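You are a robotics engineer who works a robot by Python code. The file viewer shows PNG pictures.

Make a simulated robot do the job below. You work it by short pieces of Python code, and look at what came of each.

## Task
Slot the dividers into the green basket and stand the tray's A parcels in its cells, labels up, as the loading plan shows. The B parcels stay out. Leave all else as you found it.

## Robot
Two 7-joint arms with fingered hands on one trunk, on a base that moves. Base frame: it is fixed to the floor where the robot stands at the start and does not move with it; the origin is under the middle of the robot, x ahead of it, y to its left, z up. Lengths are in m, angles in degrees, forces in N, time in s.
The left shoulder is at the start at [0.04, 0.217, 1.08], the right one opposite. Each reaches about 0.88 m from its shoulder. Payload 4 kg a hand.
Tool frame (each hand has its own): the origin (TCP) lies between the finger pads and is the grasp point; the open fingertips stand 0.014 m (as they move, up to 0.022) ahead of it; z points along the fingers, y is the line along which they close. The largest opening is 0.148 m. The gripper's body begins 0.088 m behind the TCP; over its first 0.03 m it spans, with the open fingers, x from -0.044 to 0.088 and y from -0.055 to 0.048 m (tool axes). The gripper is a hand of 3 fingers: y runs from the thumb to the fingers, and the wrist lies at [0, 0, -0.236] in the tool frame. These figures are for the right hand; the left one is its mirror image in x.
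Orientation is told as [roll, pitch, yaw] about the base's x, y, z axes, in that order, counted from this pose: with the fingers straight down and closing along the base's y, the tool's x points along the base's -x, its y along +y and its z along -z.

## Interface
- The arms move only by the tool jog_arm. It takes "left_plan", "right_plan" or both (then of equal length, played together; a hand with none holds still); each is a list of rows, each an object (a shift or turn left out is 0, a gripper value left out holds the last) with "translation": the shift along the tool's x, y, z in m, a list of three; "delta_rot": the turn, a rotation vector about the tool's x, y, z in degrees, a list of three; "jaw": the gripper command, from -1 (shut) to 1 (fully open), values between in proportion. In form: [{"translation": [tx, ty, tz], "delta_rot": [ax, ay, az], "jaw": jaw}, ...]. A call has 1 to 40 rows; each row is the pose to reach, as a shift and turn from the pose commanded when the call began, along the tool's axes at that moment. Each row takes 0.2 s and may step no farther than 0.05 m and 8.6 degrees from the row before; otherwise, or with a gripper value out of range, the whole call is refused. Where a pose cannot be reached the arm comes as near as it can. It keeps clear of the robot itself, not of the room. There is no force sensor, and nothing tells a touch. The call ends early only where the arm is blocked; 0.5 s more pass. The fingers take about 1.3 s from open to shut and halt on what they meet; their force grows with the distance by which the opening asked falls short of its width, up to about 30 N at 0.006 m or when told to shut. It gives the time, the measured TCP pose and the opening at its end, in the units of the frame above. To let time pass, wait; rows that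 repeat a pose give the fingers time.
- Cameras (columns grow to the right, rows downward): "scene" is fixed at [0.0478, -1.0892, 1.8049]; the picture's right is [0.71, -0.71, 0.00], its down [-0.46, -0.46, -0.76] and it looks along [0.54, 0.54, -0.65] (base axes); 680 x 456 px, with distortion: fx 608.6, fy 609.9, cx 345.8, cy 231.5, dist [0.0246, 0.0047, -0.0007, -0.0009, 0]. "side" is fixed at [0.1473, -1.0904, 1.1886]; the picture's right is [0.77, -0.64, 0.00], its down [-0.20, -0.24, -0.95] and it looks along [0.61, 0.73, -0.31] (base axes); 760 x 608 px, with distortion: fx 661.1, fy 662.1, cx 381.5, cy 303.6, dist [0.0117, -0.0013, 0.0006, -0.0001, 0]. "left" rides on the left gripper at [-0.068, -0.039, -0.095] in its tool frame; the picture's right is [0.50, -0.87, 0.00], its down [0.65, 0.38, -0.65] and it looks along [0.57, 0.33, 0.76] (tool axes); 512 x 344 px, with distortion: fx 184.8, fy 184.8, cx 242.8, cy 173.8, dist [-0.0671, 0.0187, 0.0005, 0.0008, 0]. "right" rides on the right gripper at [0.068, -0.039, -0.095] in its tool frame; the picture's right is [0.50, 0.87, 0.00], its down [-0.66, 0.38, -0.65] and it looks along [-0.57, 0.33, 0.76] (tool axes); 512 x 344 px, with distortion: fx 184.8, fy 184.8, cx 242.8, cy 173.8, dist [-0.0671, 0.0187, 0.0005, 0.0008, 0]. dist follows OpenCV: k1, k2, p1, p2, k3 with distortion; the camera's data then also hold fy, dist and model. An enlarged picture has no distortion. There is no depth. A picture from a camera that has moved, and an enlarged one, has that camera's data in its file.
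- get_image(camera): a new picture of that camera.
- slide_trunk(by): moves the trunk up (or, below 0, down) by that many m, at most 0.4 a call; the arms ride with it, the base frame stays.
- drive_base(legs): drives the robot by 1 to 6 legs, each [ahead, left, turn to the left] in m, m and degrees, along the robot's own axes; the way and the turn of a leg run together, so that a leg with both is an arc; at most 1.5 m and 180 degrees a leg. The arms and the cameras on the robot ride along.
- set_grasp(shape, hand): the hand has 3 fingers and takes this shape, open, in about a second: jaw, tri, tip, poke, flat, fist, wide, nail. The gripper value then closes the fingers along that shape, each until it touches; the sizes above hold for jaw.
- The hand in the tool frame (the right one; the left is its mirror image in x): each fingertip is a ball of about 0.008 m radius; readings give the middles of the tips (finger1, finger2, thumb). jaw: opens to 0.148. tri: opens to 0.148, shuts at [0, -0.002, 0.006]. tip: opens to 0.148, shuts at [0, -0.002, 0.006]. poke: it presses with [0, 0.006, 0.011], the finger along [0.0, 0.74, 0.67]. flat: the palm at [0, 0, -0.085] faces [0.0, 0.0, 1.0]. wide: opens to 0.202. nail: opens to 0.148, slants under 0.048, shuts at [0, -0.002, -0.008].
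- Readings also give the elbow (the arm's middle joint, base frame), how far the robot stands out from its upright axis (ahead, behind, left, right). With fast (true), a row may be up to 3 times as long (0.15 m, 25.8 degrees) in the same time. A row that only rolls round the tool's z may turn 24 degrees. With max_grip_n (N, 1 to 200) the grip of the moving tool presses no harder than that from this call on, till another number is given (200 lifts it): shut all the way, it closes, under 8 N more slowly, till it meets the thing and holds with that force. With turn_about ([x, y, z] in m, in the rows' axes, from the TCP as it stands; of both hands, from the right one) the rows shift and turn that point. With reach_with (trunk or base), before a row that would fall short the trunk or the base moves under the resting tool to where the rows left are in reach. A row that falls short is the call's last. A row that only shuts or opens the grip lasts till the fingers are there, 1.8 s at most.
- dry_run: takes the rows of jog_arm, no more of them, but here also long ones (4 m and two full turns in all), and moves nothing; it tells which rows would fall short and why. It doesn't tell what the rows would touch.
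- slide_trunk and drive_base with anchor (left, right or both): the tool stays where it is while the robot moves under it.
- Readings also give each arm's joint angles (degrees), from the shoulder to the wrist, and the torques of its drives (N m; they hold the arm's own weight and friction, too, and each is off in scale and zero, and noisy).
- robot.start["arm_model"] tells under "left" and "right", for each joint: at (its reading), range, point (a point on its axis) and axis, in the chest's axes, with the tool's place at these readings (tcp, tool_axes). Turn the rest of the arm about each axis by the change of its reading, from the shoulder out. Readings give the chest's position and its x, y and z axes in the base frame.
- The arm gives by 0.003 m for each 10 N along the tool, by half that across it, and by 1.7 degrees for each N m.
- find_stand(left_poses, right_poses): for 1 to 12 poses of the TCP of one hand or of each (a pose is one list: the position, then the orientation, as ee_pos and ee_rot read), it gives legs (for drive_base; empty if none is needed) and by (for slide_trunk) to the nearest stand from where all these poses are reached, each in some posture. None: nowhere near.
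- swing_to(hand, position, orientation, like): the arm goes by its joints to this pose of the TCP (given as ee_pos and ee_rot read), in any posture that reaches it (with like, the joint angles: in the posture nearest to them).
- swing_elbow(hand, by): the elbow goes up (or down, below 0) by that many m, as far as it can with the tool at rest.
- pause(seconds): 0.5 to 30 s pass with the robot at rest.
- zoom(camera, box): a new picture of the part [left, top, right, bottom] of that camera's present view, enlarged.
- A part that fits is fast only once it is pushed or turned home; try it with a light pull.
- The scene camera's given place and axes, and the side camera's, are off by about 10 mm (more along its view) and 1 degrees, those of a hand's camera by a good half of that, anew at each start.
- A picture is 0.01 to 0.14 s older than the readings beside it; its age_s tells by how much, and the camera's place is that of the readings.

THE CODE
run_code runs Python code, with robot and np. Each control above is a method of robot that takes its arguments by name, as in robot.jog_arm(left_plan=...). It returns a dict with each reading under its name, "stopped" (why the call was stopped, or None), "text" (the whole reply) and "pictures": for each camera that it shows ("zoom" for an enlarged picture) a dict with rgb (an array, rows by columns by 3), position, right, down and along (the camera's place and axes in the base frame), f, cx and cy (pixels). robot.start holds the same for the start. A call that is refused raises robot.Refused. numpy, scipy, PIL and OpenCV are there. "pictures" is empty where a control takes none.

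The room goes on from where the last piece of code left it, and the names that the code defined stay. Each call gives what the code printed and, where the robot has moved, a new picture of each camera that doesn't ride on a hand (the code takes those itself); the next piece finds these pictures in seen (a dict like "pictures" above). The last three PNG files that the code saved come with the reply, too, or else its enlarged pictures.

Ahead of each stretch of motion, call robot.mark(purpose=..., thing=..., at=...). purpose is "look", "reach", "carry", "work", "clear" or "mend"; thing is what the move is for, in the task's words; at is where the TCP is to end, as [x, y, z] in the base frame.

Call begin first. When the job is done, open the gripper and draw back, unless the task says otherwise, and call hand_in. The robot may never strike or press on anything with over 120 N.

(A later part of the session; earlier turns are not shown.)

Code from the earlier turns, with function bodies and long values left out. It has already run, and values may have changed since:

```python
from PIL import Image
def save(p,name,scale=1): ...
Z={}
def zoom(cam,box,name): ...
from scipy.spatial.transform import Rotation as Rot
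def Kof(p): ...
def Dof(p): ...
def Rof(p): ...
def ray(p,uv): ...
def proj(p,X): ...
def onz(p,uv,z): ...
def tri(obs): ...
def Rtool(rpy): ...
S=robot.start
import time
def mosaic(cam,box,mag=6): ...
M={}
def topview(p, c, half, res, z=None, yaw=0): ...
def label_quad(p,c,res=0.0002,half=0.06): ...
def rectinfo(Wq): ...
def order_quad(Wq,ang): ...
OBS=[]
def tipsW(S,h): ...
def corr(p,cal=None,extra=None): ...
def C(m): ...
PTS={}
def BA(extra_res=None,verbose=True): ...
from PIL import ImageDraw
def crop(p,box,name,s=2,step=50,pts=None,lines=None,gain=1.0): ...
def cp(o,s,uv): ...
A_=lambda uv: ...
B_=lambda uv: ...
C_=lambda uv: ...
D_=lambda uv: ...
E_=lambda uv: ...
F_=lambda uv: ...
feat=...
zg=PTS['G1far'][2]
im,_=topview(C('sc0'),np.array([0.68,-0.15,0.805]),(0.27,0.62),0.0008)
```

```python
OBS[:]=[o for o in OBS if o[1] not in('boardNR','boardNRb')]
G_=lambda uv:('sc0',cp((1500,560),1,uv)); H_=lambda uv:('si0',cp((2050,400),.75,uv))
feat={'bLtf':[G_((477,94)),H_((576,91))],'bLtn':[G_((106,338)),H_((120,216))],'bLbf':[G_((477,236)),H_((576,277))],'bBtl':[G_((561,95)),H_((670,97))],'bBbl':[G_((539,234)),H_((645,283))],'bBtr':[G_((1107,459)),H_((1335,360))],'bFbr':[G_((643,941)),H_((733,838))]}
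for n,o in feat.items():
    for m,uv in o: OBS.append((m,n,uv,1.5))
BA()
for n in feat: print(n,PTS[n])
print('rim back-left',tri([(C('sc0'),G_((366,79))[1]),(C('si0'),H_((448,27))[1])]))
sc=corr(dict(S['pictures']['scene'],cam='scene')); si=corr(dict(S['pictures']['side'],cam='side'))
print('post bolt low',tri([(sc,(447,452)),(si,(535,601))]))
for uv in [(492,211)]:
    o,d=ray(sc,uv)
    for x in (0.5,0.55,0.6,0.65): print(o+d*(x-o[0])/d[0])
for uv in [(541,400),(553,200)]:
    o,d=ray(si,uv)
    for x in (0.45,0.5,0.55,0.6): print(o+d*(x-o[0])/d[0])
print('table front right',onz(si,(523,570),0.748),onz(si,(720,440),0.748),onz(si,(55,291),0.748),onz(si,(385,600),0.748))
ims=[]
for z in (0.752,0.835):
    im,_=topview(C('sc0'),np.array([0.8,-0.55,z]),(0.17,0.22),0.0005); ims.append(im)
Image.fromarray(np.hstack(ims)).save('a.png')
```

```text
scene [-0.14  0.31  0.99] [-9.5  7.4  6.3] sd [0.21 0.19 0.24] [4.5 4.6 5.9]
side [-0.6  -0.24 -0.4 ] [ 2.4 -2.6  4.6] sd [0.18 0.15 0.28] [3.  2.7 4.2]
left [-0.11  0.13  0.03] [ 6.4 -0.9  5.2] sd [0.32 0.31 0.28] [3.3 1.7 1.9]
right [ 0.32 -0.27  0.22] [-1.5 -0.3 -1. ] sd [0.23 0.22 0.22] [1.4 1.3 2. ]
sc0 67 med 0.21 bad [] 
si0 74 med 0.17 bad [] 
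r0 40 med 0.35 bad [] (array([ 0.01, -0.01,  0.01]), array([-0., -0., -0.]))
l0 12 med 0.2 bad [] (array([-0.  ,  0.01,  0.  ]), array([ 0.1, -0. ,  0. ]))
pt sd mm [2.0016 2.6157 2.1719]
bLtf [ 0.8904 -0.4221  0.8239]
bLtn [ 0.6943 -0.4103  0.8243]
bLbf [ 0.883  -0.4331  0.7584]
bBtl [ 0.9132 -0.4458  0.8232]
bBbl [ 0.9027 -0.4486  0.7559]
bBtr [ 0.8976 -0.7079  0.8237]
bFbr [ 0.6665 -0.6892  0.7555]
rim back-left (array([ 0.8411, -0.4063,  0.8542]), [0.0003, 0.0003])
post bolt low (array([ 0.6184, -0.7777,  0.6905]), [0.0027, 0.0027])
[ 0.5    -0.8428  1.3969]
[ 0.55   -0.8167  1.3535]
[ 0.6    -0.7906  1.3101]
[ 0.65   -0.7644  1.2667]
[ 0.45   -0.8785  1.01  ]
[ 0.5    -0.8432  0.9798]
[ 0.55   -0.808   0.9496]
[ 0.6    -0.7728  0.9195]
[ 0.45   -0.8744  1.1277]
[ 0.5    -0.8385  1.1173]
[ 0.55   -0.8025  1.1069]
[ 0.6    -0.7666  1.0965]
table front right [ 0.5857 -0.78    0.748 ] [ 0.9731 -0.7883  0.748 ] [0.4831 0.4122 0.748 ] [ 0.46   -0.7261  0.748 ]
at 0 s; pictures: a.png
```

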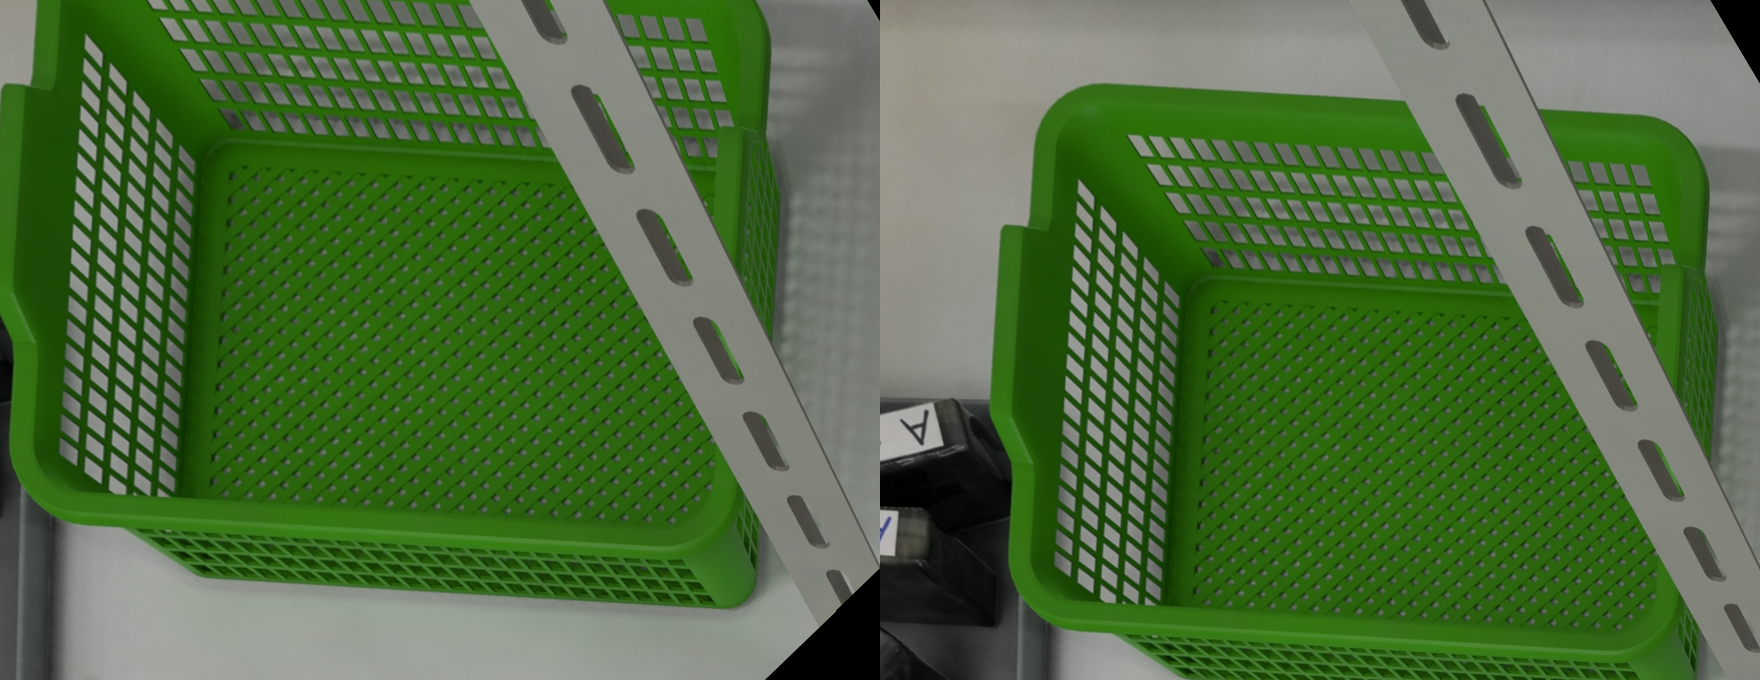

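```python
rp=corr(dict(S['pictures']['right'],cam='right')); lp=corr(dict(S['pictures']['left'],cam='left'))
for n,uv in {'pan1':(172,92),'pan2':(212,113),'panh':(200,85),'pan3':(165,117),'legR':(161,37),'legL':(328,141),'base edge':(296,25),'base edge2':(310,72),'base3':(350,94)}.items(): print(n,onz(rp,uv,0.0),onz(rp,uv,0.15))
im,_=topview(rp,np.array([0.4,-0.3,0.0]),(0.7,1.0),0.002)
im2,_=topview(lp,np.array([0.2,-0.0,0.1]),(0.7,1.0),0.002)
Image.fromarray(np.vstack([im,im2])).save('a.png')
# column silhouette from left camera
for uv in [(248,300),(248,200),(250,130),(360,190),(330,130)]:
    o,d=ray(lp,uv); d2=d[:2]/np.linalg.norm(d[:2]); t=-(o[:2]@d2); print('col',uv,np.linalg.norm(o[:2]+t*d2),o[2]+t*d[2]/np.linalg.norm(d[:2]))
for uv in [(45,290),(75,355),(100,420),(135,450)]:
    o,d=ray(sc,uv); d2=d[:2]/np.linalg.norm(d[:2]); t=-(o[:2]@d2); print('col sc',uv,np.linalg.norm(o[:2]+t*d2),o[2]+t*d[2]/np.linalg.norm(d[:2]))
r=robot.find_stand(left_poses=[[0.67,0.14,0.79,0,0,-3],[0.68,0.35,0.79,0,0,-3],[0.85,-0.57,0.79,0,0,-93],[0.72,-0.57,0.79,0,0,-93]]); print(r['text'])
r=robot.find_stand(right_poses=[[0.55,0.03,0.79,0,0,-90],[0.79,0.03,0.79,0,0,-90],[0.88,-0.48,0.8,0,0,-93],[0.87,-0.67,0.8,0,0,-93]]); print(r['text'])
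r=robot.find_stand(left_poses=[[0.55,0.03,0.79,0,0,-90],[0.79,0.03,0.79,0,0,-90],[0.88,-0.48,0.8,0,0,-93],[0.87,-0.67,0.8,0,0,-93]]); print(r['text'])
```

```text
pan1 [ 0.7219 -0.6076  0.    ] [ 0.6571 -0.5808  0.15  ]
pan2 [ 0.7255 -0.3636  0.    ] [ 0.6601 -0.3715  0.15  ]
panh [ 0.6126 -0.4845  0.    ] [ 0.5633 -0.4752  0.15  ]
pan3 [ 0.8859 -0.6028  0.    ] [ 0.7977 -0.5766  0.15  ]
legR [ 0.4985 -0.7289  0.    ] [ 0.4654 -0.6848  0.15  ]
legL [0.5199 0.3762 0.    ] [0.4838 0.2631 0.15  ]
base edge [ 0.1503 -0.2033  0.    ] [ 0.1667 -0.234   0.15  ]
base edge2 [ 0.2681 -0.013   0.    ] [ 0.2678 -0.0707  0.15  ]
base3 [0.2365 0.2594 0.    ] [0.2407 0.1629 0.15  ]
col (248, 300) 0.2137833733022786 0.8849468276318766
col (248, 200) 0.20636579577891045 0.542825258828121
col (250, 130) 0.1807150417047497 -0.04844352767119875
col (360, 190) 0.19453413132491387 0.6237031761936906
col (330, 130) 0.2280560259805034 0.2866546058697307
col sc (45, 290) 0.23300615172178352 0.9081814275034629
col sc (75, 355) 0.2315896460999725 0.7007713125882027
col sc (100, 420) 0.22032263285657322 0.4493272988466619
col sc (135, 450) 0.2649971530242334 0.2769096353749214
legs: [[0.3, -0.075, 0.0], [0.0, 0.0, -90.0]]
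by: -0.2
legs: [[0.225, -0.225, 0.0], [0.0, 0.0, 60.0]]
by: -0.2
legs: [[0.225, -0.3, 0.0], [0.0, 0.0, -90.0]]
by: 0.0
at 0 s; pictures: scene, side, a.png
```

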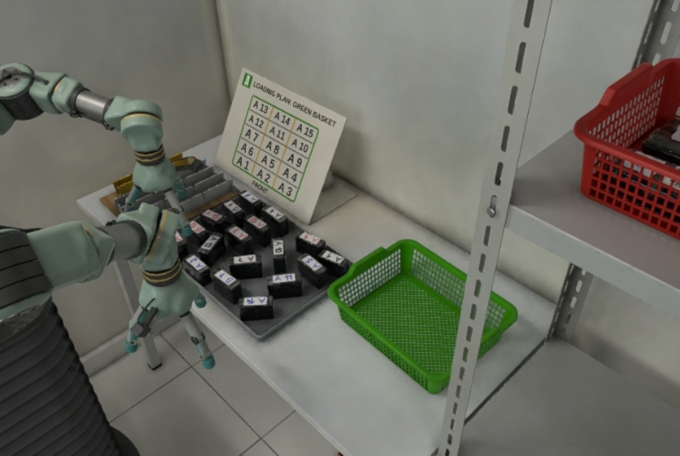

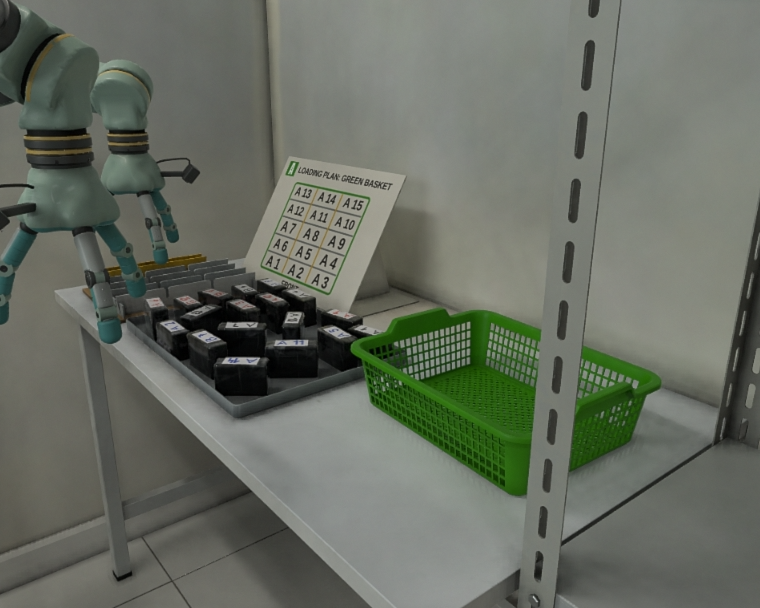

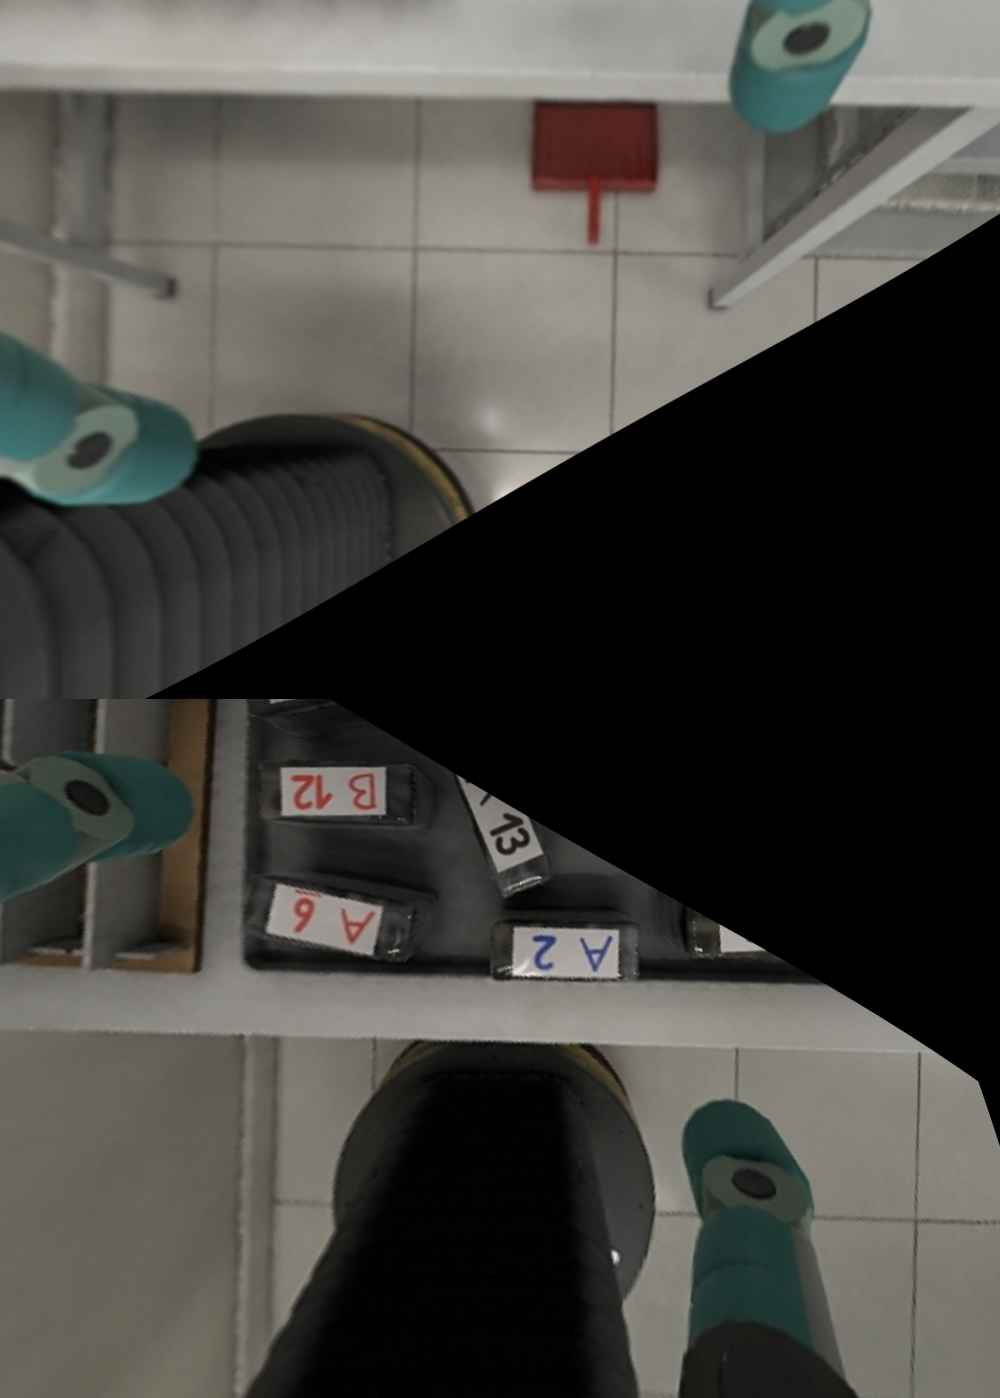

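```python
AM=robot.start['arm_model']
def rodr(a,t):
    K=np.array([[0,-a[2],a[1]],[a[2],0,-a[0]],[-a[1],a[0],0]]); return np.eye(3)+np.sin(t)*K+(1-np.cos(t))*K@K
for h in AM:
    m=AM[h]; m['A']=np.array(m['axis']); m['A']/=np.linalg.norm(m['A'],axis=1)[:,None]; m['P']=np.array(m['point']); m['rg']=np.array(m['range'])
def fk(h,q):
    m=AM[h]; R=np.eye(3); t=np.zeros(3); Ps=[];As=[]
    for i in range(7):
        Ps.append(R@m['P'][i]+t); As.append(R@m['A'][i])
        Ri=rodr(m['A'][i],np.radians(q[i]-m['at'][i])); t=t+R@(m['P'][i]-Ri@m['P'][i]); R=R@Ri
    return R@np.array(m['tcp'])+t,R@np.array(m['tool_axes']).T,np.array(Ps),np.array(As)
def ik(h,q0,p,R,it=60):
    q=np.array(q0,float); rg=AM[h]['rg']; mid=rg.mean(1); hw=(rg[:,1]-rg[:,0])/2
    for k in range(it):
        pp,RR,Ps,As=fk(h,q); e=np.r_[p-pp,0.2*Rot.from_matrix(R@RR.T).as_rotvec()]
        J=np.vstack([np.cross(As,pp-Ps).T,0.2*As.T]); Ji=J.T@np.linalg.inv(J@J.T+1e-4*np.eye(6))
        dq=Ji@e+(np.eye(7)-Ji@J)@(-0.1*((q-mid)/hw)**5)*(k<it-8)
        dq*=min(1,0.3/np.abs(dq).max()); q=np.clip(q+np.degrees(dq),rg[:,0],rg[:,1])
    return q,np.linalg.norm(e)
print(fk('left',AM['left']['at'])[:2])
def tochest(st,p,R):
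    Rz=Rot.from_euler('z',st[2],degrees=True).as_matrix(); return Rz.T@(np.array(p)-[st[0],st[1],st[3]]),Rz.T@R
keys=[([0.67,0.137,0.92],-3),([0.68,0.35,0.79],-3),([0.67,0.137,0.79],-3),([0.68,-0.2,0.92],-50),([0.85,-0.574,0.92],-93),([0.85,-0.574,0.79],-93),([0.716,-0.566,0.79],-93),([0.78,-0.618,0.79],-3),([0.866,-0.67,0.92],-93),([0.866,-0.67,0.80],-93),([0.69,-0.66,0.8],-93),([0.558,-0.286,0.8],-42),([0.539,-0.087,0.8],-92),([0.555,0.025,0.8],-102),([0.79,0.02,0.8],-90),([0.706,-0.19,0.8],-130),([0.605,-0.056,0.8],-157)]
for st in [(0.22,-0.3,-30,1.08),(0.2,-0.3,-45,1.08),(0.2,-0.25,-60,1.08),(0.24,-0.15,-90,1.08),(0.2,-0.3,-45,1.2)]:
    q=np.array(S['left_joint angles']); print(st)
    for p,yaw in keys:
        pc,Rc=tochest(st,p,Rtool([0,0,yaw])); q,e=ik('left',q,pc,Rc)
        el=fk('left',q)[2][3]
        print('  ',p,yaw,q.round(0),round(e,4),'elbow z',round(el[2]+st[3],2))
zz=robot.zoom(camera='scene',box=[0,200,260,456])['pictures']['zoom']; save(zz,'a.png'); zz['cam']='scene'; Z['col']=zz
```

```text
(array([ 0.514 , -0.0274, -0.1433]), array([[-1.    , -0.0013,  0.0072],
       [-0.0013,  1.    , -0.0025],
       [-0.0072, -0.0025, -1.    ]]))
(0.22, -0.3, -30, 1.08)
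   [0.67, 0.137, 0.92] -3 [  65.  120.  -65.  112. -112.  107. -102.] 0.0 elbow z 1.16
   [0.68, 0.35, 0.79] -3 [  62.  112.  -96.   64.  -87.   78. -138.] 0.0 elbow z 1.13
   [0.67, 0.137, 0.79] -3 [  44.  117.  -78.  113. -100.   64.  -84.] 0.0 elbow z 1.18
   [0.68, -0.2, 0.92] -50 [  99.   68.  -85.  130. -120.  122.  -89.] 0.0 elbow z 1.11
   [0.85, -0.574, 0.92] -93 [  97.  -12. -120.    2.  -95.  115. -172.] 0.02 elbow z 1.11
   [0.85, -0.574, 0.79] -93 [  86.  -12. -117.    2.  -94.  100. -171.] 0.0158 elbow z 1.04
   [0.716, -0.566, 0.79] -93 [  73.   12.  -72.   31.  -95.  113. -158.] 0.37 elbow z 0.98
   [0.78, -0.618, 0.79] -3 [  86.  -15. -101.   11. -113.  101.  -69.] 0.0008 elbow z 1.05
   [0.866, -0.67, 0.92] -93 [  99.  -14. -117.    8.  -87.  101. -164.] 0.0775 elbow z 1.12
   [0.866, -0.67, 0.8] -93 [  89.  -14. -124.    8.  -78.   89. -159.] 0.0774 elbow z 1.06
   [0.69, -0.66, 0.8] -93 [  80.  -23. -110.    2. -110.  112. -172.] 0.0869 elbow z 1.02
   [0.558, -0.286, 0.8] -42 [   6.  -23.  -31.   62.   11.  136. -159.] 0.4537 elbow z 0.75
   [0.539, -0.087, 0.8] -92 [ 103.   -7.  120.  144.   85.   79. -172.] 0.4954 elbow z 1.15
   [0.555, 0.025, 0.8] -102 [ 119.   20.  117.  144.   99.   52. -172.] 0.5985 elbow z 1.23
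   [0.79, 0.02, 0.8] -90 [ 148.   49.  147.  102.  -51.   36. -172.] 0.0606 elbow z 1.26
   [0.706, -0.19, 0.8] -130 [ 140.   17.  147.  131.  -46.   10. -168.] 0.1812 elbow z 1.33
   [0.605, -0.056, 0.8] -157 [  89.   -7.  101.  144.  -48. -102. -145.] 0.0131 elbow z 1.07
(0.2, -0.3, -45, 1.08)
   [0.67, 0.137, 0.92] -3 [  70.  139.  -77.  109. -108.  103. -109.] 0.0 elbow z 1.17
   [0.68, 0.35, 0.79] -3 [  80.  125. -110.   53.  -92.   85. -150.] 0.0 elbow z 1.1
   [0.67, 0.137, 0.79] -3 [  57.  132. -100.  109.  -94.   59.  -93.] 0.0 elbow z 1.2
   [0.68, -0.2, 0.92] -50 [ 10. 113. -11. 135. -99.  89. -82.] 0.0 elbow z 1.22
   [0.85, -0.574, 0.92] -93 [ -66.  147.   54.   48.  -87.   98. -149.] 0.119 elbow z 1.2
   [0.85, -0.574, 0.79] -93 [ -66.  147.   41.   55.  -70.   74. -140.] 0.1703 elbow z 1.19
   [0.716, -0.566, 0.79] -93 [ -66.  147.   47.   86.  -86.   67. -107.] 0.0994 elbow z 1.19
   [0.78, -0.618, 0.79] -3 [-66. 147.  47.  65. -78.  72. -35.] 0.1819 elbow z 1.19
   [0.866, -0.67, 0.92] -93 [ -66.  147.   53.   28.  -83.  102. -157.] 0.2845 elbow z 1.19
   [0.866, -0.67, 0.8] -93 [ -66.  147.   45.   37.  -69.   82. -147.] 0.3048 elbow z 1.19
   [0.69, -0.66, 0.8] -93 [ -66.  147.   54.   76.  -86.   73. -107.] 0.2041 elbow z 1.2
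   [0.558, -0.286, 0.8] -42 [ -51.  131.   23.  144. -129.   63.   -6.] 0.0911 elbow z 1.22
   [0.539, -0.087, 0.8] -92 [  25.  129.  -79.  144. -140.   50.  -96.] 0.1615 elbow z 1.27
   [0.555, 0.025, 0.8] -102 [  20.  136.  -98.  144. -130.   21. -122.] 0.0046 elbow z 1.31
   [0.79, 0.02, 0.8] -90 [ -43.  139.  -62.  102. -126.  -37.  -53.] 0.0 elbow z 1.26
   [0.706, -0.19, 0.8] -130 [ -40.  147.  -33.  131. -126.   -5.  -88.] 0.0359 elbow z 1.29
   [0.605, -0.056, 0.8] -157 [  -5.  133.  -67.  144. -140.   20. -144.] 0.0241 elbow z 1.31
(0.2, -0.25, -60, 1.08)
   [0.67, 0.137, 0.92] -3 [  83.  147.  -79.  114. -120.  117. -114.] 0.0765 elbow z 1.12
   [0.68, 0.35, 0.79] -3 [  81.  145. -113.   59.  -92.   83. -148.] 0.0 elbow z 1.11
   [0.67, 0.137, 0.79] -3 [  49.  143. -116.  114.  -78.   39.  -93.] 0.0 elbow z 1.25
   [0.68, -0.2, 0.92] -50 [ 29. 127. -39. 141. -93.  75. -76.] 0.0 elbow z 1.27
   [0.85, -0.574, 0.92] -93 [ -64.  147.   39.   53.  -78.   93. -145.] 0.0 elbow z 1.2
   [0.85, -0.574, 0.79] -93 [ -66.  147.   26.   56.  -60.   69. -140.] 0.0781 elbow z 1.18
   [0.716, -0.566, 0.79] -93 [ -66.  147.   35.   89.  -80.   61. -102.] 0.0031 elbow z 1.19
   [0.78, -0.618, 0.79] -3 [-66. 147.  35.  64. -69.  68. -35.] 0.0871 elbow z 1.19
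   [0.866, -0.67, 0.92] -93 [ -66.  147.   38.    2.  -77.  125. -172.] 0.2613 elbow z 1.19
   [0.866, -0.67, 0.8] -93 [ -66.  147.   36.    2.  -78.  142. -172.] 0.3535 elbow z 1.19
   [0.69, -0.66, 0.8] -93 [ -66.  147.   47.   73.  -82.   72. -107.] 0.1161 elbow z 1.19
   [0.558, -0.286, 0.8] -42 [ -40.  120.   11.  144. -133.   68.   -0.] 0.1294 elbow z 1.2
   [0.539, -0.087, 0.8] -92 [  36.  142. -103.  144. -147.   48.  -93.] 0.2144 elbow z 1.3
   [0.555, 0.025, 0.8] -102 [  35.  145. -121.  144. -138.   23. -119.] 0.0368 elbow z 1.3
   [0.79, 0.02, 0.8] -90 [ -33.  131.  -81.  108. -114.  -38.  -65.] 0.0 elbow z 1.26
   [0.706, -0.19, 0.8] -130 [ -15.  133.  -45.  137. -105.   22. -125.] 0.0 elbow z 1.3
   [0.605, -0.056, 0.8] -157 [  17.  135.  -94.  144. -147.   26. -144.] 0.0701 elbow z 1.31
(0.24, -0.15, -90, 1.08)
   [0.67, 0.137, 0.92] -3 [106. 101.  56. 117.  33. 137.  86.] 0.0 elbow z 1.07
   [0.68, 0.35, 0.79] -3 [105. 132.  71.  63.  65. 112. 128.] 0.0 elbow z 1.02
   [0.67, 0.137, 0.79] -3 [112.  99.  76. 118.  65. 103. 108.] 0.0 elbow z 1.05
   [0.68, -0.2, 0.92] -50 [106.  28.  69. 144.  41. 100.  98.] 0.0451 elbow z 1.18
   [0.85, -0.574, 0.92] -93 [ 94.  14.  80.  72.  46. 123. 137.] 0.0 elbow z 1.11
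   [0.85, -0.574, 0.79] -93 [ 77.  14.  83.  73.  65. 117. 142.] 0.0 elbow z 1.01
   [0.716, -0.566, 0.79] -93 [ 77.  -8.  85. 100.  62. 118. 136.] 0.0 elbow z 1.0
   [0.78, -0.618, 0.79] -3 [ 62.  15.  54.  71.  41. 164. 172.] 0.1582 elbow z 0.93
   [0.866, -0.67, 0.92] -93 [ 90.  29.  56.  30.  71. 134. 163.] 0.0 elbow z 1.1
   [0.866, -0.67, 0.8] -93 [ 77.  27.  67.  33.  81. 117. 172.] 0.0 elbow z 1.03
   [0.69, -0.66, 0.8] -93 [ 73.  -7.  71.  81.  63. 129. 151.] 0.0 elbow z 0.98
   [0.558, -0.286, 0.8] -42 [ 81. -15. 103. 144.  66. 119. 122.] 0.1555 elbow z 1.02
   [0.539, -0.087, 0.8] -92 [ 95.  80. 107. 144.  79. 105. -21.] 0.1968 elbow z 1.07
   [0.555, 0.025, 0.8] -102 [103. 101.  89. 144.  69. 105. -27.] 0.0433 elbow z 1.06
   [0.79, 0.02, 0.8] -90 [110.  75.  84. 117.  65.  90.  51.] 0.0 elbow z 1.11
   [0.706, -0.19, 0.8] -130 [110.  39. 102. 144.  82.  75.  21.] 0.0275 elbow z 1.17
   [0.605, -0.056, 0.8] -157 [119.  76.  82. 144.  79.  91. -61.] 0.1011 elbow z 1.11
(0.2, -0.3, -45, 1.2)
   [0.67, 0.137, 0.92] -3 [  75.  135.  -99.  110. -109.   81.  -98.] 0.0 elbow z 1.26
   [0.68, 0.35, 0.79] -3 [ 110.  124. -126.   39. -106.   82. -153.] 0.0 elbow z 1.12
   [0.67, 0.137, 0.79] -3 [  76.  123. -124.  102. -105.   51.  -85.] 0.0 elbow z 1.23
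   [0.68, -0.2, 0.92] -50 [  55.   92.  -67.  137. -127.   98.  -79.] 0.0 elbow z 1.2
   [0.85, -0.574, 0.92] -93 [  90.   22. -104.   43. -109.   97. -148.] 0.0 elbow z 1.19
   [0.85, -0.574, 0.79] -93 [  76.   13. -102.   20. -105.   86. -155.] 0.0 elbow z 1.11
   [0.716, -0.566, 0.79] -93 [  80.   27. -107.   76. -116.   79. -110.] 0.0 elbow z 1.14
   [0.78, -0.618, 0.79] -3 [  77.   14. -101.   40. -112.   84.  -45.] 0.0 elbow z 1.11
   [0.866, -0.67, 0.92] -93 [  91.    9. -115.   26.  -91.   88. -150.] 0.039 elbow z 1.19
   [0.866, -0.67, 0.8] -93 [  81.    9. -119.   26.  -84.   72. -144.] 0.0542 elbow z 1.13
   [0.69, -0.66, 0.8] -93 [  81.   10. -109.   54. -108.   81. -117.] 0.0 elbow z 1.13
   [0.558, -0.286, 0.8] -42 [  64.   63. -105.  144. -157.   94.  -28.] 0.0004 elbow z 1.11
   [0.539, -0.087, 0.8] -92 [  46.  101. -115.  144. -164.   64.  -86.] 0.0468 elbow z 1.22
   [0.555, 0.025, 0.8] -102 [  51.  118. -124.  135. -152.   38. -116.] 0.0 elbow z 1.28
   [0.79, 0.02, 0.8] -90 [  24.  102.  -76.   95.  -90.   45. -157.] 0.0 elbow z 1.25
   [0.706, -0.19, 0.8] -130 [  31.   86.  -64.  123. -135.   78. -155.] 0.0 elbow z 1.16
   [0.605, -0.056, 0.8] -157 [   3.  107.  -74.  137. -155.   40. -147.] 0.0 elbow z 1.28
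at 0 s; pictures: a.png
```

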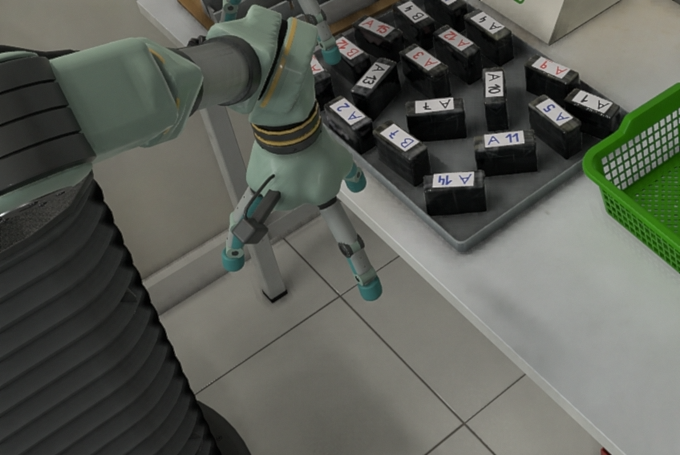

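```python
def sup(p,uv):
    o,d=ray(p,uv); o=o-[-0.0027,-0.0033,0]; d2=d[:2]/np.linalg.norm(d[:2]); t=-(o[:2]@d2); c=o[:2]+t*d2
    return round(np.degrees(np.arctan2(c[1],c[0])),1),round(np.linalg.norm(c),3),round(o[2]+t*d[2]/np.linalg.norm(d[:2]),2)
zc=corr(Z['col'])
for uv in [(93,178),(120,245),(150,305),(180,365),(198,410),(208,450)]: print('scene',sup(zc,uv))
for uv in [(499,620),(497,480),(494,330),(495,260),(715,390),(660,280),(610,228)]: print('left',sup(lp,np.array(uv)/2))
for uv in [(1020,375),(900,300),(840,262),(700,180),(640,125)]: print('right',sup(rp,np.array(uv)/2))
z=robot.zoom(camera='right',box=[280,0,512,200])['pictures']['zoom']; save(z,'a.png',2); z['cam']='right'; Z['colr']=z
z=robot.zoom(camera='left',box=[200,80,420,344])['pictures']['zoom']; Image.fromarray((255*(z['rgb']/255.)**0.55).astype(np.uint8)).resize((1024,688)).save('b.png'); z['cam']='left'; Z['coll']=z
```

```text
scene (np.float64(-10.4), np.float64(0.238), np.float64(0.88))
scene (np.float64(-10.2), np.float64(0.234), np.float64(0.76))
scene (np.float64(-10.3), np.float64(0.236), np.float64(0.64))
scene (np.float64(-10.4), np.float64(0.238), np.float64(0.51))
scene (np.float64(-10.2), np.float64(0.234), np.float64(0.4))
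scene (np.float64(-9.6), np.float64(0.223), np.float64(0.29))
left (np.float64(61.9), np.float64(0.215), np.float64(0.91))
left (np.float64(62.1), np.float64(0.213), np.float64(0.71))
left (np.float64(62.3), np.float64(0.21), np.float64(0.32))
left (np.float64(63.3), np.float64(0.201), np.float64(-0.04))
left (np.float64(-79.3), np.float64(0.178), np.float64(0.63))
left (np.float64(-76.9), np.float64(0.202), np.float64(0.33))
left (np.float64(-79.8), np.float64(0.173), np.float64(-0.01))
right (np.float64(4.8), np.float64(0.233), np.float64(0.87))
right (np.float64(5.1), np.float64(0.231), np.float64(0.77))
right (np.float64(5.1), np.float64(0.231), np.float64(0.69))
right (np.float64(3.8), np.float64(0.24), np.float64(0.37))
right (np.float64(7.8), np.float64(0.21), np.float64(-0.06))
at 0 s; pictures: a.png, b.png
```

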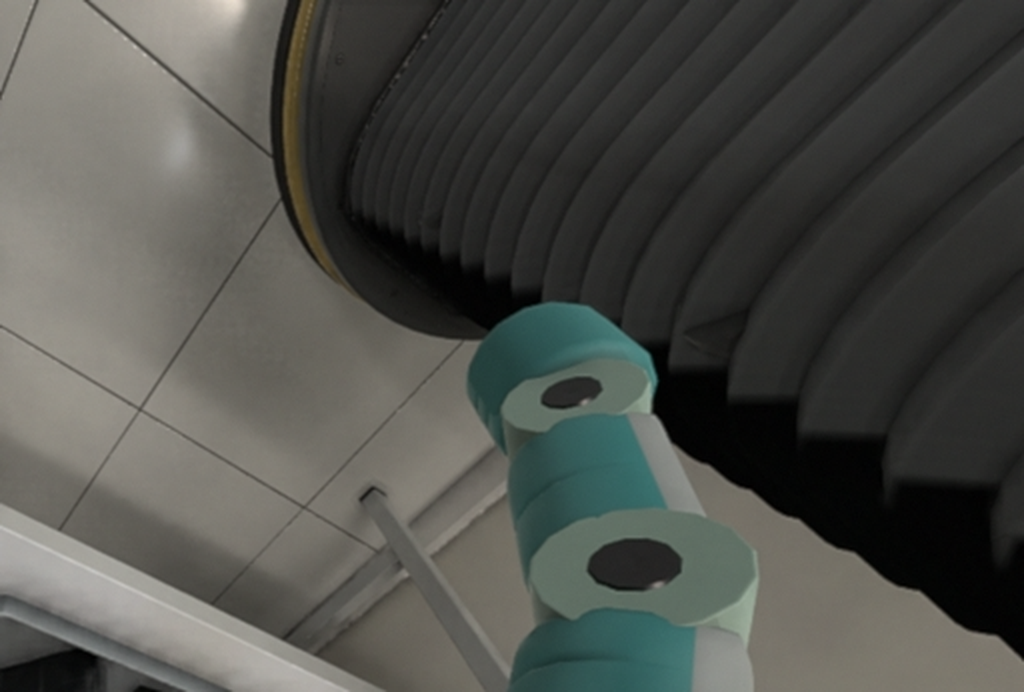

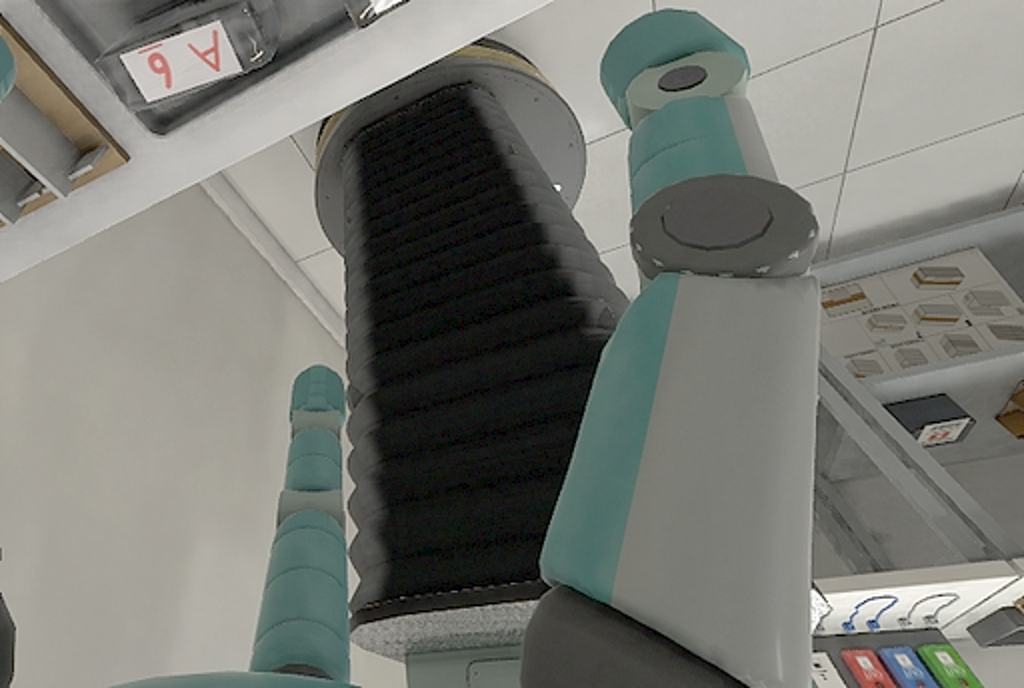

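```python
def ik2(h,q0,p,R,it=25,wel=1.0):
    q=np.array(q0,float); rg=AM[h]['rg']; mid=rg.mean(1); hw=(rg[:,1]-rg[:,0])/2
    for k in range(it):
        pp,RR,Ps,As=fk(h,q); e=np.r_[p-pp,0.2*Rot.from_matrix(R@RR.T).as_rotvec()]
        J=np.vstack([np.cross(As,pp-Ps).T,0.2*As.T]); Ji=J.T@np.linalg.inv(J@J.T+2e-5*np.eye(6))
        mg=np.minimum(q-rg[:,0],rg[:,1]-q)+8; g=-np.sign(q-mid)*(25/mg)**3*0.1; g[3]=0
        n=np.linalg.svd(J)[2][-1]; s=np.clip(n@g,-0.05,0.05)*(k<it-5)
        dq=Ji@e+n*s; dq*=min(1,0.3/np.abs(dq).max()); q=np.clip(q+np.degrees(dq),rg[:,0],rg[:,1])
    return q,np.linalg.norm(e)
def evalpath(h,st,keys,seed,verbose=False,step=0.1):
    q=np.array(seed,float); worst=99; last=None; out=[]
    for p,rpy in keys:
        p=np.array(p,float); rpy=np.array(rpy,float)
        n=1 if last is None else max(1,int(np.ceil(max(np.linalg.norm(p-last[0])/step,abs(rpy[2]-last[1][2])/25))))
        for i in range(1,n+1):
            pp,rr=(p,rpy) if last is None else (last[0]+(p-last[0])*i/n,last[1]+(rpy-last[1])*i/n)
            pc,Rc=tochest(st,pp,Rtool(rr)); q,e=ik2(h,q,pc,Rc,it=60 if last is None else 12)
            rg=AM[h]['rg']; mg=np.minimum(q-rg[:,0],rg[:,1]-q); mg[3]=min(q[3]-20,144-q[3]); m=mg.min()-e*1000; worst=min(worst,m)
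        last=(p,rpy)
        if verbose: print('  ',p,rpy,q.round(0),round(e,4),'elbow',(Rot.from_euler('z',st[2],degrees=True).apply(fk(h,q)[2][3])+[st[0],st[1],st[3]]).round(2))
    return worst
def hsup(th): th=np.radians(abs(th)); return 0.165*np.cos(th)+0.087*np.sin(th)+0.06
def divkeys(y0,s):
    return [([0.68,0.35,0.79],[0,0,y0]),([0.68,0.35,0.91],[0,0,y0]),([0.68,0.137,0.91],[0,0,y0]),([0.67,0.137,0.79],[0,0,y0]),([0.68,0.137,0.91],[0,0,y0]),([0.72,-0.2,0.92],[0,0,y0-45]),([0.85,-0.574,0.92],[0,0,y0-90]),([0.85,-0.574,0.79],[0,0,y0-90]),([0.716,-0.566,0.79],[0,0,y0-90]),([0.78,-0.618,0.92],[0,0,y0]),([0.78,-0.618,0.79],[0,0,y0])]
t=time.time(); res=[]
for h,sg in (('left',-1),('right',1)):
  for th in (45,60,75):
    for sy in (-0.14,-0.18):
      for cz in (1.12,1.2):
        bx=0.468-0.03-hsup(th); a=np.radians(sg*th); by=sy-(0.04*np.sin(a)-sg*0.217*np.cos(a))
        st=(round(bx,3),round(by,3),sg*th,cz)
        for y0 in (-3,177):
            seed=S['left_joint angles'] if h=='left' else [80,30,-90,80,-100,90,-60]
            res.append((round(evalpath(h,st,divkeys(y0,1),seed),1),h,st,y0))
res.sort(key=lambda r:-r[0]); print(time.time()-t)
for r in res[:14]: print(r)
```

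```text
13.84545373916626
(np.float64(15.1), 'right', (np.float64(0.2), np.float64(-0.055), 45, 1.12), 177)
(np.float64(9.6), 'left', (np.float64(0.2), np.float64(-0.305), -45, 1.12), -3)
(np.float64(6.0), 'right', (np.float64(0.22), np.float64(-0.106), 60, 1.2), 177)
(np.float64(5.7), 'left', (np.float64(0.2), np.float64(-0.305), -45, 1.2), -3)
(np.float64(4.7), 'right', (np.float64(0.22), np.float64(-0.066), 60, 1.2), 177)
(np.float64(1.3), 'right', (np.float64(0.22), np.float64(-0.106), 60, 1.12), 177)
(np.float64(0.7), 'right', (np.float64(0.22), np.float64(-0.066), 60, 1.12), 177)
(np.float64(-10.0), 'right', (np.float64(0.2), np.float64(-0.015), 45, 1.12), 177)
(np.float64(-13.6), 'left', (np.float64(0.2), np.float64(-0.265), -45, 1.2), -3)
(np.float64(-18.3), 'right', (np.float64(0.251), np.float64(-0.162), 75, 1.2), 177)
(np.float64(-20.5), 'right', (np.float64(0.2), np.float64(-0.055), 45, 1.2), 177)
(np.float64(-35.0), 'right', (np.float64(0.251), np.float64(-0.122), 75, 1.2), 177)
(np.float64(-86.0), 'left', (np.float64(0.251), np.float64(-0.158), -75, 1.12), -3)
(np.float64(-92.7), 'left', (np.float64(0.251), np.float64(-0.198), -75, 1.12), -3)
at 0 s; pictures: none, as the robot has not moved
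```

```python
res=[]
for th in (35,40,45,50,55):
    for sy in (-0.16,-0.18,-0.195,-0.21):
      for cz in (1.11,1.14,1.17):
        h,sg='left',-1
        bx=0.468-0.025-hsup(th); a=np.radians(sg*th); by=sy-(0.04*np.sin(a)-sg*0.217*np.cos(a))
        st=(float(round(bx,3)),float(round(by,3)),sg*th,cz)
        res.append((float(round(evalpath(h,st,divkeys(-3,1),S['left_joint angles']),1)),h,st))
res.sort(key=lambda r:-r[0])
for r in res[:10]: print(r)
evalpath('left',res[0][2],divkeys(-3,1),S['left_joint angles'],True)
evalpath('right',(0.2,-0.055,45,1.12),divkeys(177,1),[80,30,-90,80,-100,90,-60],True)
```

```text
(14.2, 'left', (0.201, -0.321, -40, 1.11))
(12.5, 'left', (0.201, -0.321, -40, 1.14))
(12.2, 'left', (0.205, -0.32, -45, 1.17))
(12.0, 'left', (0.205, -0.305, -45, 1.17))
(10.5, 'left', (0.201, -0.336, -40, 1.14))
(10.4, 'left', (0.205, -0.305, -45, 1.14))
(10.3, 'left', (0.205, -0.285, -45, 1.14))
(10.2, 'left', (0.205, -0.32, -45, 1.14))
(8.5, 'left', (0.205, -0.285, -45, 1.11))
(8.4, 'left', (0.201, -0.336, -40, 1.11))
   [0.68 0.35 0.79] [ 0.  0. -3.] [  89.  117. -114.   45.  -97.   87. -153.] 0.0 elbow [0.48 0.17 1.1 ]
   [0.68 0.35 0.91] [ 0.  0. -3.] [  64.  121.  -93.   48.  -93.   97. -157.] 0.0 elbow [0.47 0.17 1.18]
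   [0.68  0.137 0.91 ] [ 0.  0. -3.] [  61.  131.  -81.  105. -101.   87. -105.] 0.0 elbow [0.41 0.17 1.22]
   [0.67  0.137 0.79 ] [ 0.  0. -3.] [  68.  125. -103.  105. -104.   68.  -94.] 0.0 elbow [0.44 0.18 1.17]
   [0.68  0.137 0.91 ] [ 0.  0. -3.] [  58.  132.  -81.  105.  -97.   83. -105.] 0.0 elbow [0.42 0.17 1.23]
   [ 0.72 -0.2   0.92] [  0.   0. -48.] [  43.   83.  -29.  126. -135.  132. -106.] 0.0 elbow [0.65 0.06 1.08]
   [ 0.85  -0.574  0.92 ] [  0.   0. -93.] [  95.   18.  -94.   40. -122.  113. -158.] 0.0 elbow [ 0.69 -0.34  1.14]
   [ 0.85  -0.574  0.79 ] [  0.   0. -93.] [  84.   16.  -98.   37. -115.   96. -152.] 0.0 elbow [ 0.69 -0.35  1.07]
   [ 0.716 -0.566  0.79 ] [  0.   0. -93.] [  85.   26.  -99.   82. -121.   94. -115.] 0.0 elbow [ 0.72 -0.29  1.08]
   [ 0.78  -0.618  0.92 ] [ 0.  0. -3.] [  96.   15.  -95.   52. -119.  111.  -52.] 0.0 elbow [ 0.69 -0.35  1.15]
   [ 0.78  -0.618  0.79 ] [ 0.  0. -3.] [  84.   15.  -96.   50. -120.   97.  -47.] 0.0 elbow [ 0.68 -0.36  1.07]
   [0.68 0.35 0.79] [  0.   0. 177.] [  84.    4. -100.   44. -115.   94.  -30.] 0.0 elbow [0.63 0.08 1.08]
   [0.68 0.35 0.91] [  0.   0. 177.] [  96.    5. -100.   48. -112.  105.  -33.] 0.0 elbow [0.64 0.07 1.15]
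   [0.68  0.137 0.91 ] [  0.   0. 177.] [  99.   42.  -99.  106. -116.  103.  -11.] 0.0 elbow [ 0.74 -0.14  1.17]
   [0.67  0.137 0.79 ] [  0.   0. 177.] [  85.   41. -102.  105. -124.   92.   -3.] 0.0 elbow [ 0.74 -0.13  1.09]
   [0.68  0.137 0.91 ] [  0.   0. 177.] [  99.   42.  -99.  106. -116.  103.  -11.] 0.0 elbow [ 0.74 -0.14  1.17]
   [ 0.72 -0.2   0.92] [  0.   0. 132.] [ 103.   99.  -94.  128. -128.  122.   -9.] 0.0 elbow [ 0.62 -0.46  1.11]
   [ 0.85  -0.574  0.92 ] [ 0.  0. 87.] [  76.  105.  -77.   46. -123.  112.  -47.] 0.0 elbow [ 0.59 -0.48  1.14]
   [ 0.85  -0.574  0.79 ] [ 0.  0. 87.] [  93.  101. -121.   42.  -94.   85.  -38.] 0.0 elbow [ 0.6  -0.47  1.1 ]
   [ 0.716 -0.566  0.79 ] [ 0.  0. 87.] [  81.  126. -109.   84. -103.   76.  -18.] 0.0 elbow [ 0.46 -0.54  1.14]
   [ 0.78  -0.618  0.92 ] [  0.   0. 177.] [  57.  118.  -87.   57.  -90.   92. -133.] 0.0 elbow [ 0.53 -0.51  1.2 ]
   [ 0.78  -0.618  0.79 ] [  0.   0. 177.] [  75.  111. -115.   54.  -82.   75. -128.] 0.0 elbow [ 0.55 -0.5   1.14]
at 0 s; pictures: none, as the robot has not moved
```

```python
from scipy.spatial.transform import Slerp
ST=dict(S); LOG=[]
def upd(r):
    global ST
    ST=dict(ST); ST.update({k:v for k,v in r.items() if k!='pictures'}); return r
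def cur(h='left'): return np.array(ST[h+'_ee_pos'],float),Rtool(ST[h+'_ee_rot'])
def jawof(w): return float(np.clip(2*w/0.148-1,-1,1))
def plan(wps,h='left',vmax=0.045,wmax=8.0,acc=0.35,start=None):
    """wps: list of dict(p,rpy|R,w(optional opening reached at that point),b(blend m),v(max step on the way there))"""
    p0,Rs=cur(h) if start is None else start
    P=[p0];RR=[Rs];Wd=[JAW[h]];Bl=[0];V=[vmax]
    for w in wps:
        P.append(np.array(w['p'],float)); RR.append(w['R'] if 'R' in w else Rtool(w['rpy']) if 'rpy' in w else RR[-1]); Wd.append(w.get('w',Wd[-1])); Bl.append(w.get('b',0.03)); V.append(w.get('v',vmax))
    P=np.array(P); n=len(P); sl=Slerp(np.arange(n),Rot.from_matrix(np.array(RR))); Ls=np.maximum(np.linalg.norm(np.diff(P,axis=0),axis=1),1e-6)
    u=np.linspace(0,n-1,400*(n-1)+1); X=np.stack([np.interp(u,np.arange(n),P[:,k]) for k in range(3)],1)
    for i in range(1,n-1):
        if Bl[i]<=0: continue
        a=min(Bl[i]/Ls[i-1],0.5); b=min(Bl[i]/Ls[i],0.5); m=(u>i-a)&(u<i+b)
        t=np.where(u[m]<i,0.5*(u[m]-(i-a))/a,0.5+0.5*(u[m]-i)/b)[:,None]
        A=P[i]+(P[i-1]-P[i])*a; B=P[i]+(P[i+1]-P[i])*b; X[m]=(1-t)**2*A+2*t*(1-t)*P[i]+t*t*B
    Rq=sl(u); ds=np.linalg.norm(np.diff(X,axis=0),axis=1); da=np.degrees((Rq[:-1].inv()*Rq[1:]).magnitude())
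    d=np.maximum(np.maximum(ds/vmax,da/wmax),1e-7)
    seg=np.minimum(u[:-1].astype(int),n-2); vl=np.minimum(1,np.array(V)[seg+1]/np.maximum(ds/d,1e-9))
    v=np.r_[vl,vl[-1]].copy(); v[0]=min(v[0],0.08); v[-1]=min(v[-1],0.05)
    for i in range(len(d)): v[i+1]=min(v[i+1],np.sqrt(v[i]**2+2*acc*d[i]))
    for i in range(len(d)-1,-1,-1): v[i]=min(v[i],np.sqrt(v[i+1]**2+2*acc*0.8*d[i]))
    T=np.r_[0,np.cumsum(d/((v[1:]+v[:-1])/2))]; N=max(1,int(np.ceil(T[-1]))); uu=np.interp(np.linspace(0,T[-1],N+1)[1:],T,u)
    Xs=np.stack([np.interp(uu,u,X[:,k]) for k in range(3)],1); Rm=sl(np.clip(uu,0,n-1)).as_matrix(); Ww=np.interp(uu,np.arange(n),Wd)
    return list(zip(Xs,Rm,Ww))
def torows(path,p0,Rs):
    return [{'translation':[float(v) for v in Rs.T@(x-p0)],'delta_rot':[float(v) for v in np.degrees(Rot.from_matrix(Rs.T@R).as_rotvec())],'jaw':jawof(w)} for x,R,w in path]
JAW={'left':0.148,'right':0.148}
def status(h='left'):
    print('t',ST['clock'],'pos',ST[h+'_ee_pos'],'rot',ST[h+'_ee_rot'],'w',ST[h+'_gripper_width'],'q',ST[h+'_joint angles'],'chest',ST['chest position'],'stopped',ST['stopped'])
def dry(wps,h='left',**k):
    path=plan(wps,h,**k); idx=np.unique(np.linspace(0,len(path)-1,min(40,len(path))).round().astype(int))
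    r=robot.dry_run(**{h+'_plan':torows([path[i] for i in idx],*cur(h))}); print(len(path),'rows;',r['text']); return r
def go(wps,h='left',extra=None,kw=None,**k):
    path=plan(wps,h,**k)+(extra or []); p0,Rs=cur(h)
    while path:
        part,path=path[:40],path[40:]
        r=upd(robot.jog_arm(**{h+'_plan':torows(part,p0,Rs)},**(kw or {}))); JAW[h]=float(part[-1][2]); p0,Rs=part[-1][:2]; LOG.append(r['text'])
        if r['stopped']: print('STOPPED',r['stopped'],r['text']); break
    p,R=cur(h); e=p-p0; ea=np.degrees(Rot.from_matrix(R@Rs.T).as_rotvec())
    status(h); print('  err mm',(e*1e3).round(1),'deg',ea.round(2))
    if np.linalg.norm(e)>0.004 or np.linalg.norm(ea)>1.5 or r['stopped']: print(r['text']); raise RuntimeError('off target')
    return r
w=[dict(p=[0.61,0.137,0.92],rpy=[0,0,-3.4],w=0.032)]
dry(w)
robot.mark(purpose='reach',thing='first grey divider',at=[0.61,0.137,0.92])
r=go(w); print(r['text'])
L=robot.get_image(camera='left'); save(L['pictures']['left'],'a.png',2)
```

```text
8 rows; every row is in reach
left fingertips at the last pose, as now bent (base frame): [[0.681, 0.174, 0.916], [0.539, 0.183, 0.916], [0.603, 0.056, 0.916]]
t 3.0 pos [0.6077, 0.1377, 0.92] rot [-0.2, 0.1, -3.3] w 0.0321 q [108.2, 18.5, -111.9, 65.8, -98.2, 99.9, -81.6] chest [0.0048, -0.001, 1.0799] stopped None
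  err mm [-2.3  0.7  0. ] deg [-0.19  0.11  0.1 ]
clock: 3.0
left_ee_pos: [0.6077, 0.1377, 0.92]
left_ee_rot: [-0.2, 0.1, -3.3]
left_gripper_width: 0.0321
left_shape: jaw
left_fingertips: [[-0.0202, 0.0107, 0.0045], [0.0197, 0.0114, 0.0061], [0.0001, -0.0243, 0.0058]]
left_joint angles: [108.2, 18.5, -111.9, 65.8, -98.2, 99.9, -81.6]
left_joint torques: [24.95, 3.98, 4.64, -0.33, 0.26, 0.29, 0.16]
left_elbow: [0.3823, 0.305, 1.182]
right_ee_pos: [0.333, -0.3776, 0.9591]
right_ee_rot: [0.1, 0.1, 0.1]
right_gripper_width: 0.148
right_shape: jaw
right_fingertips: [[0.0709, 0.0409, 0.0053], [-0.0702, 0.0416, 0.0063], [0.0001, -0.0818, 0.0063]]
right_joint angles: [-7.7, 134.3, -0.4, 126.9, 142.3, -68.1, -41.3]
right_joint torques: [7.19, 11.01, 2.27, -4.47, -0.05, 0.11, -0.07]
right_elbow: [0.1025, -0.4761, 1.3284]
left joints allow a turn about the tool's z of: [90.0, -260.0]
trunk travel left (down, up): [-0.25, 0.256]
robot x, y, heading: [-0.0027, -0.0033, -0.1]
stands out: [0.7, 0.276, 0.385, 0.559]
chest position: [0.0048, -0.001, 1.0799]
chest axes: [[1.0, 0.0, -0.0041], [0.0, 1.0, 0.001], [0.0041, -0.001, 1.0]]
at 3 s; pictures: scene, side, a.png
```

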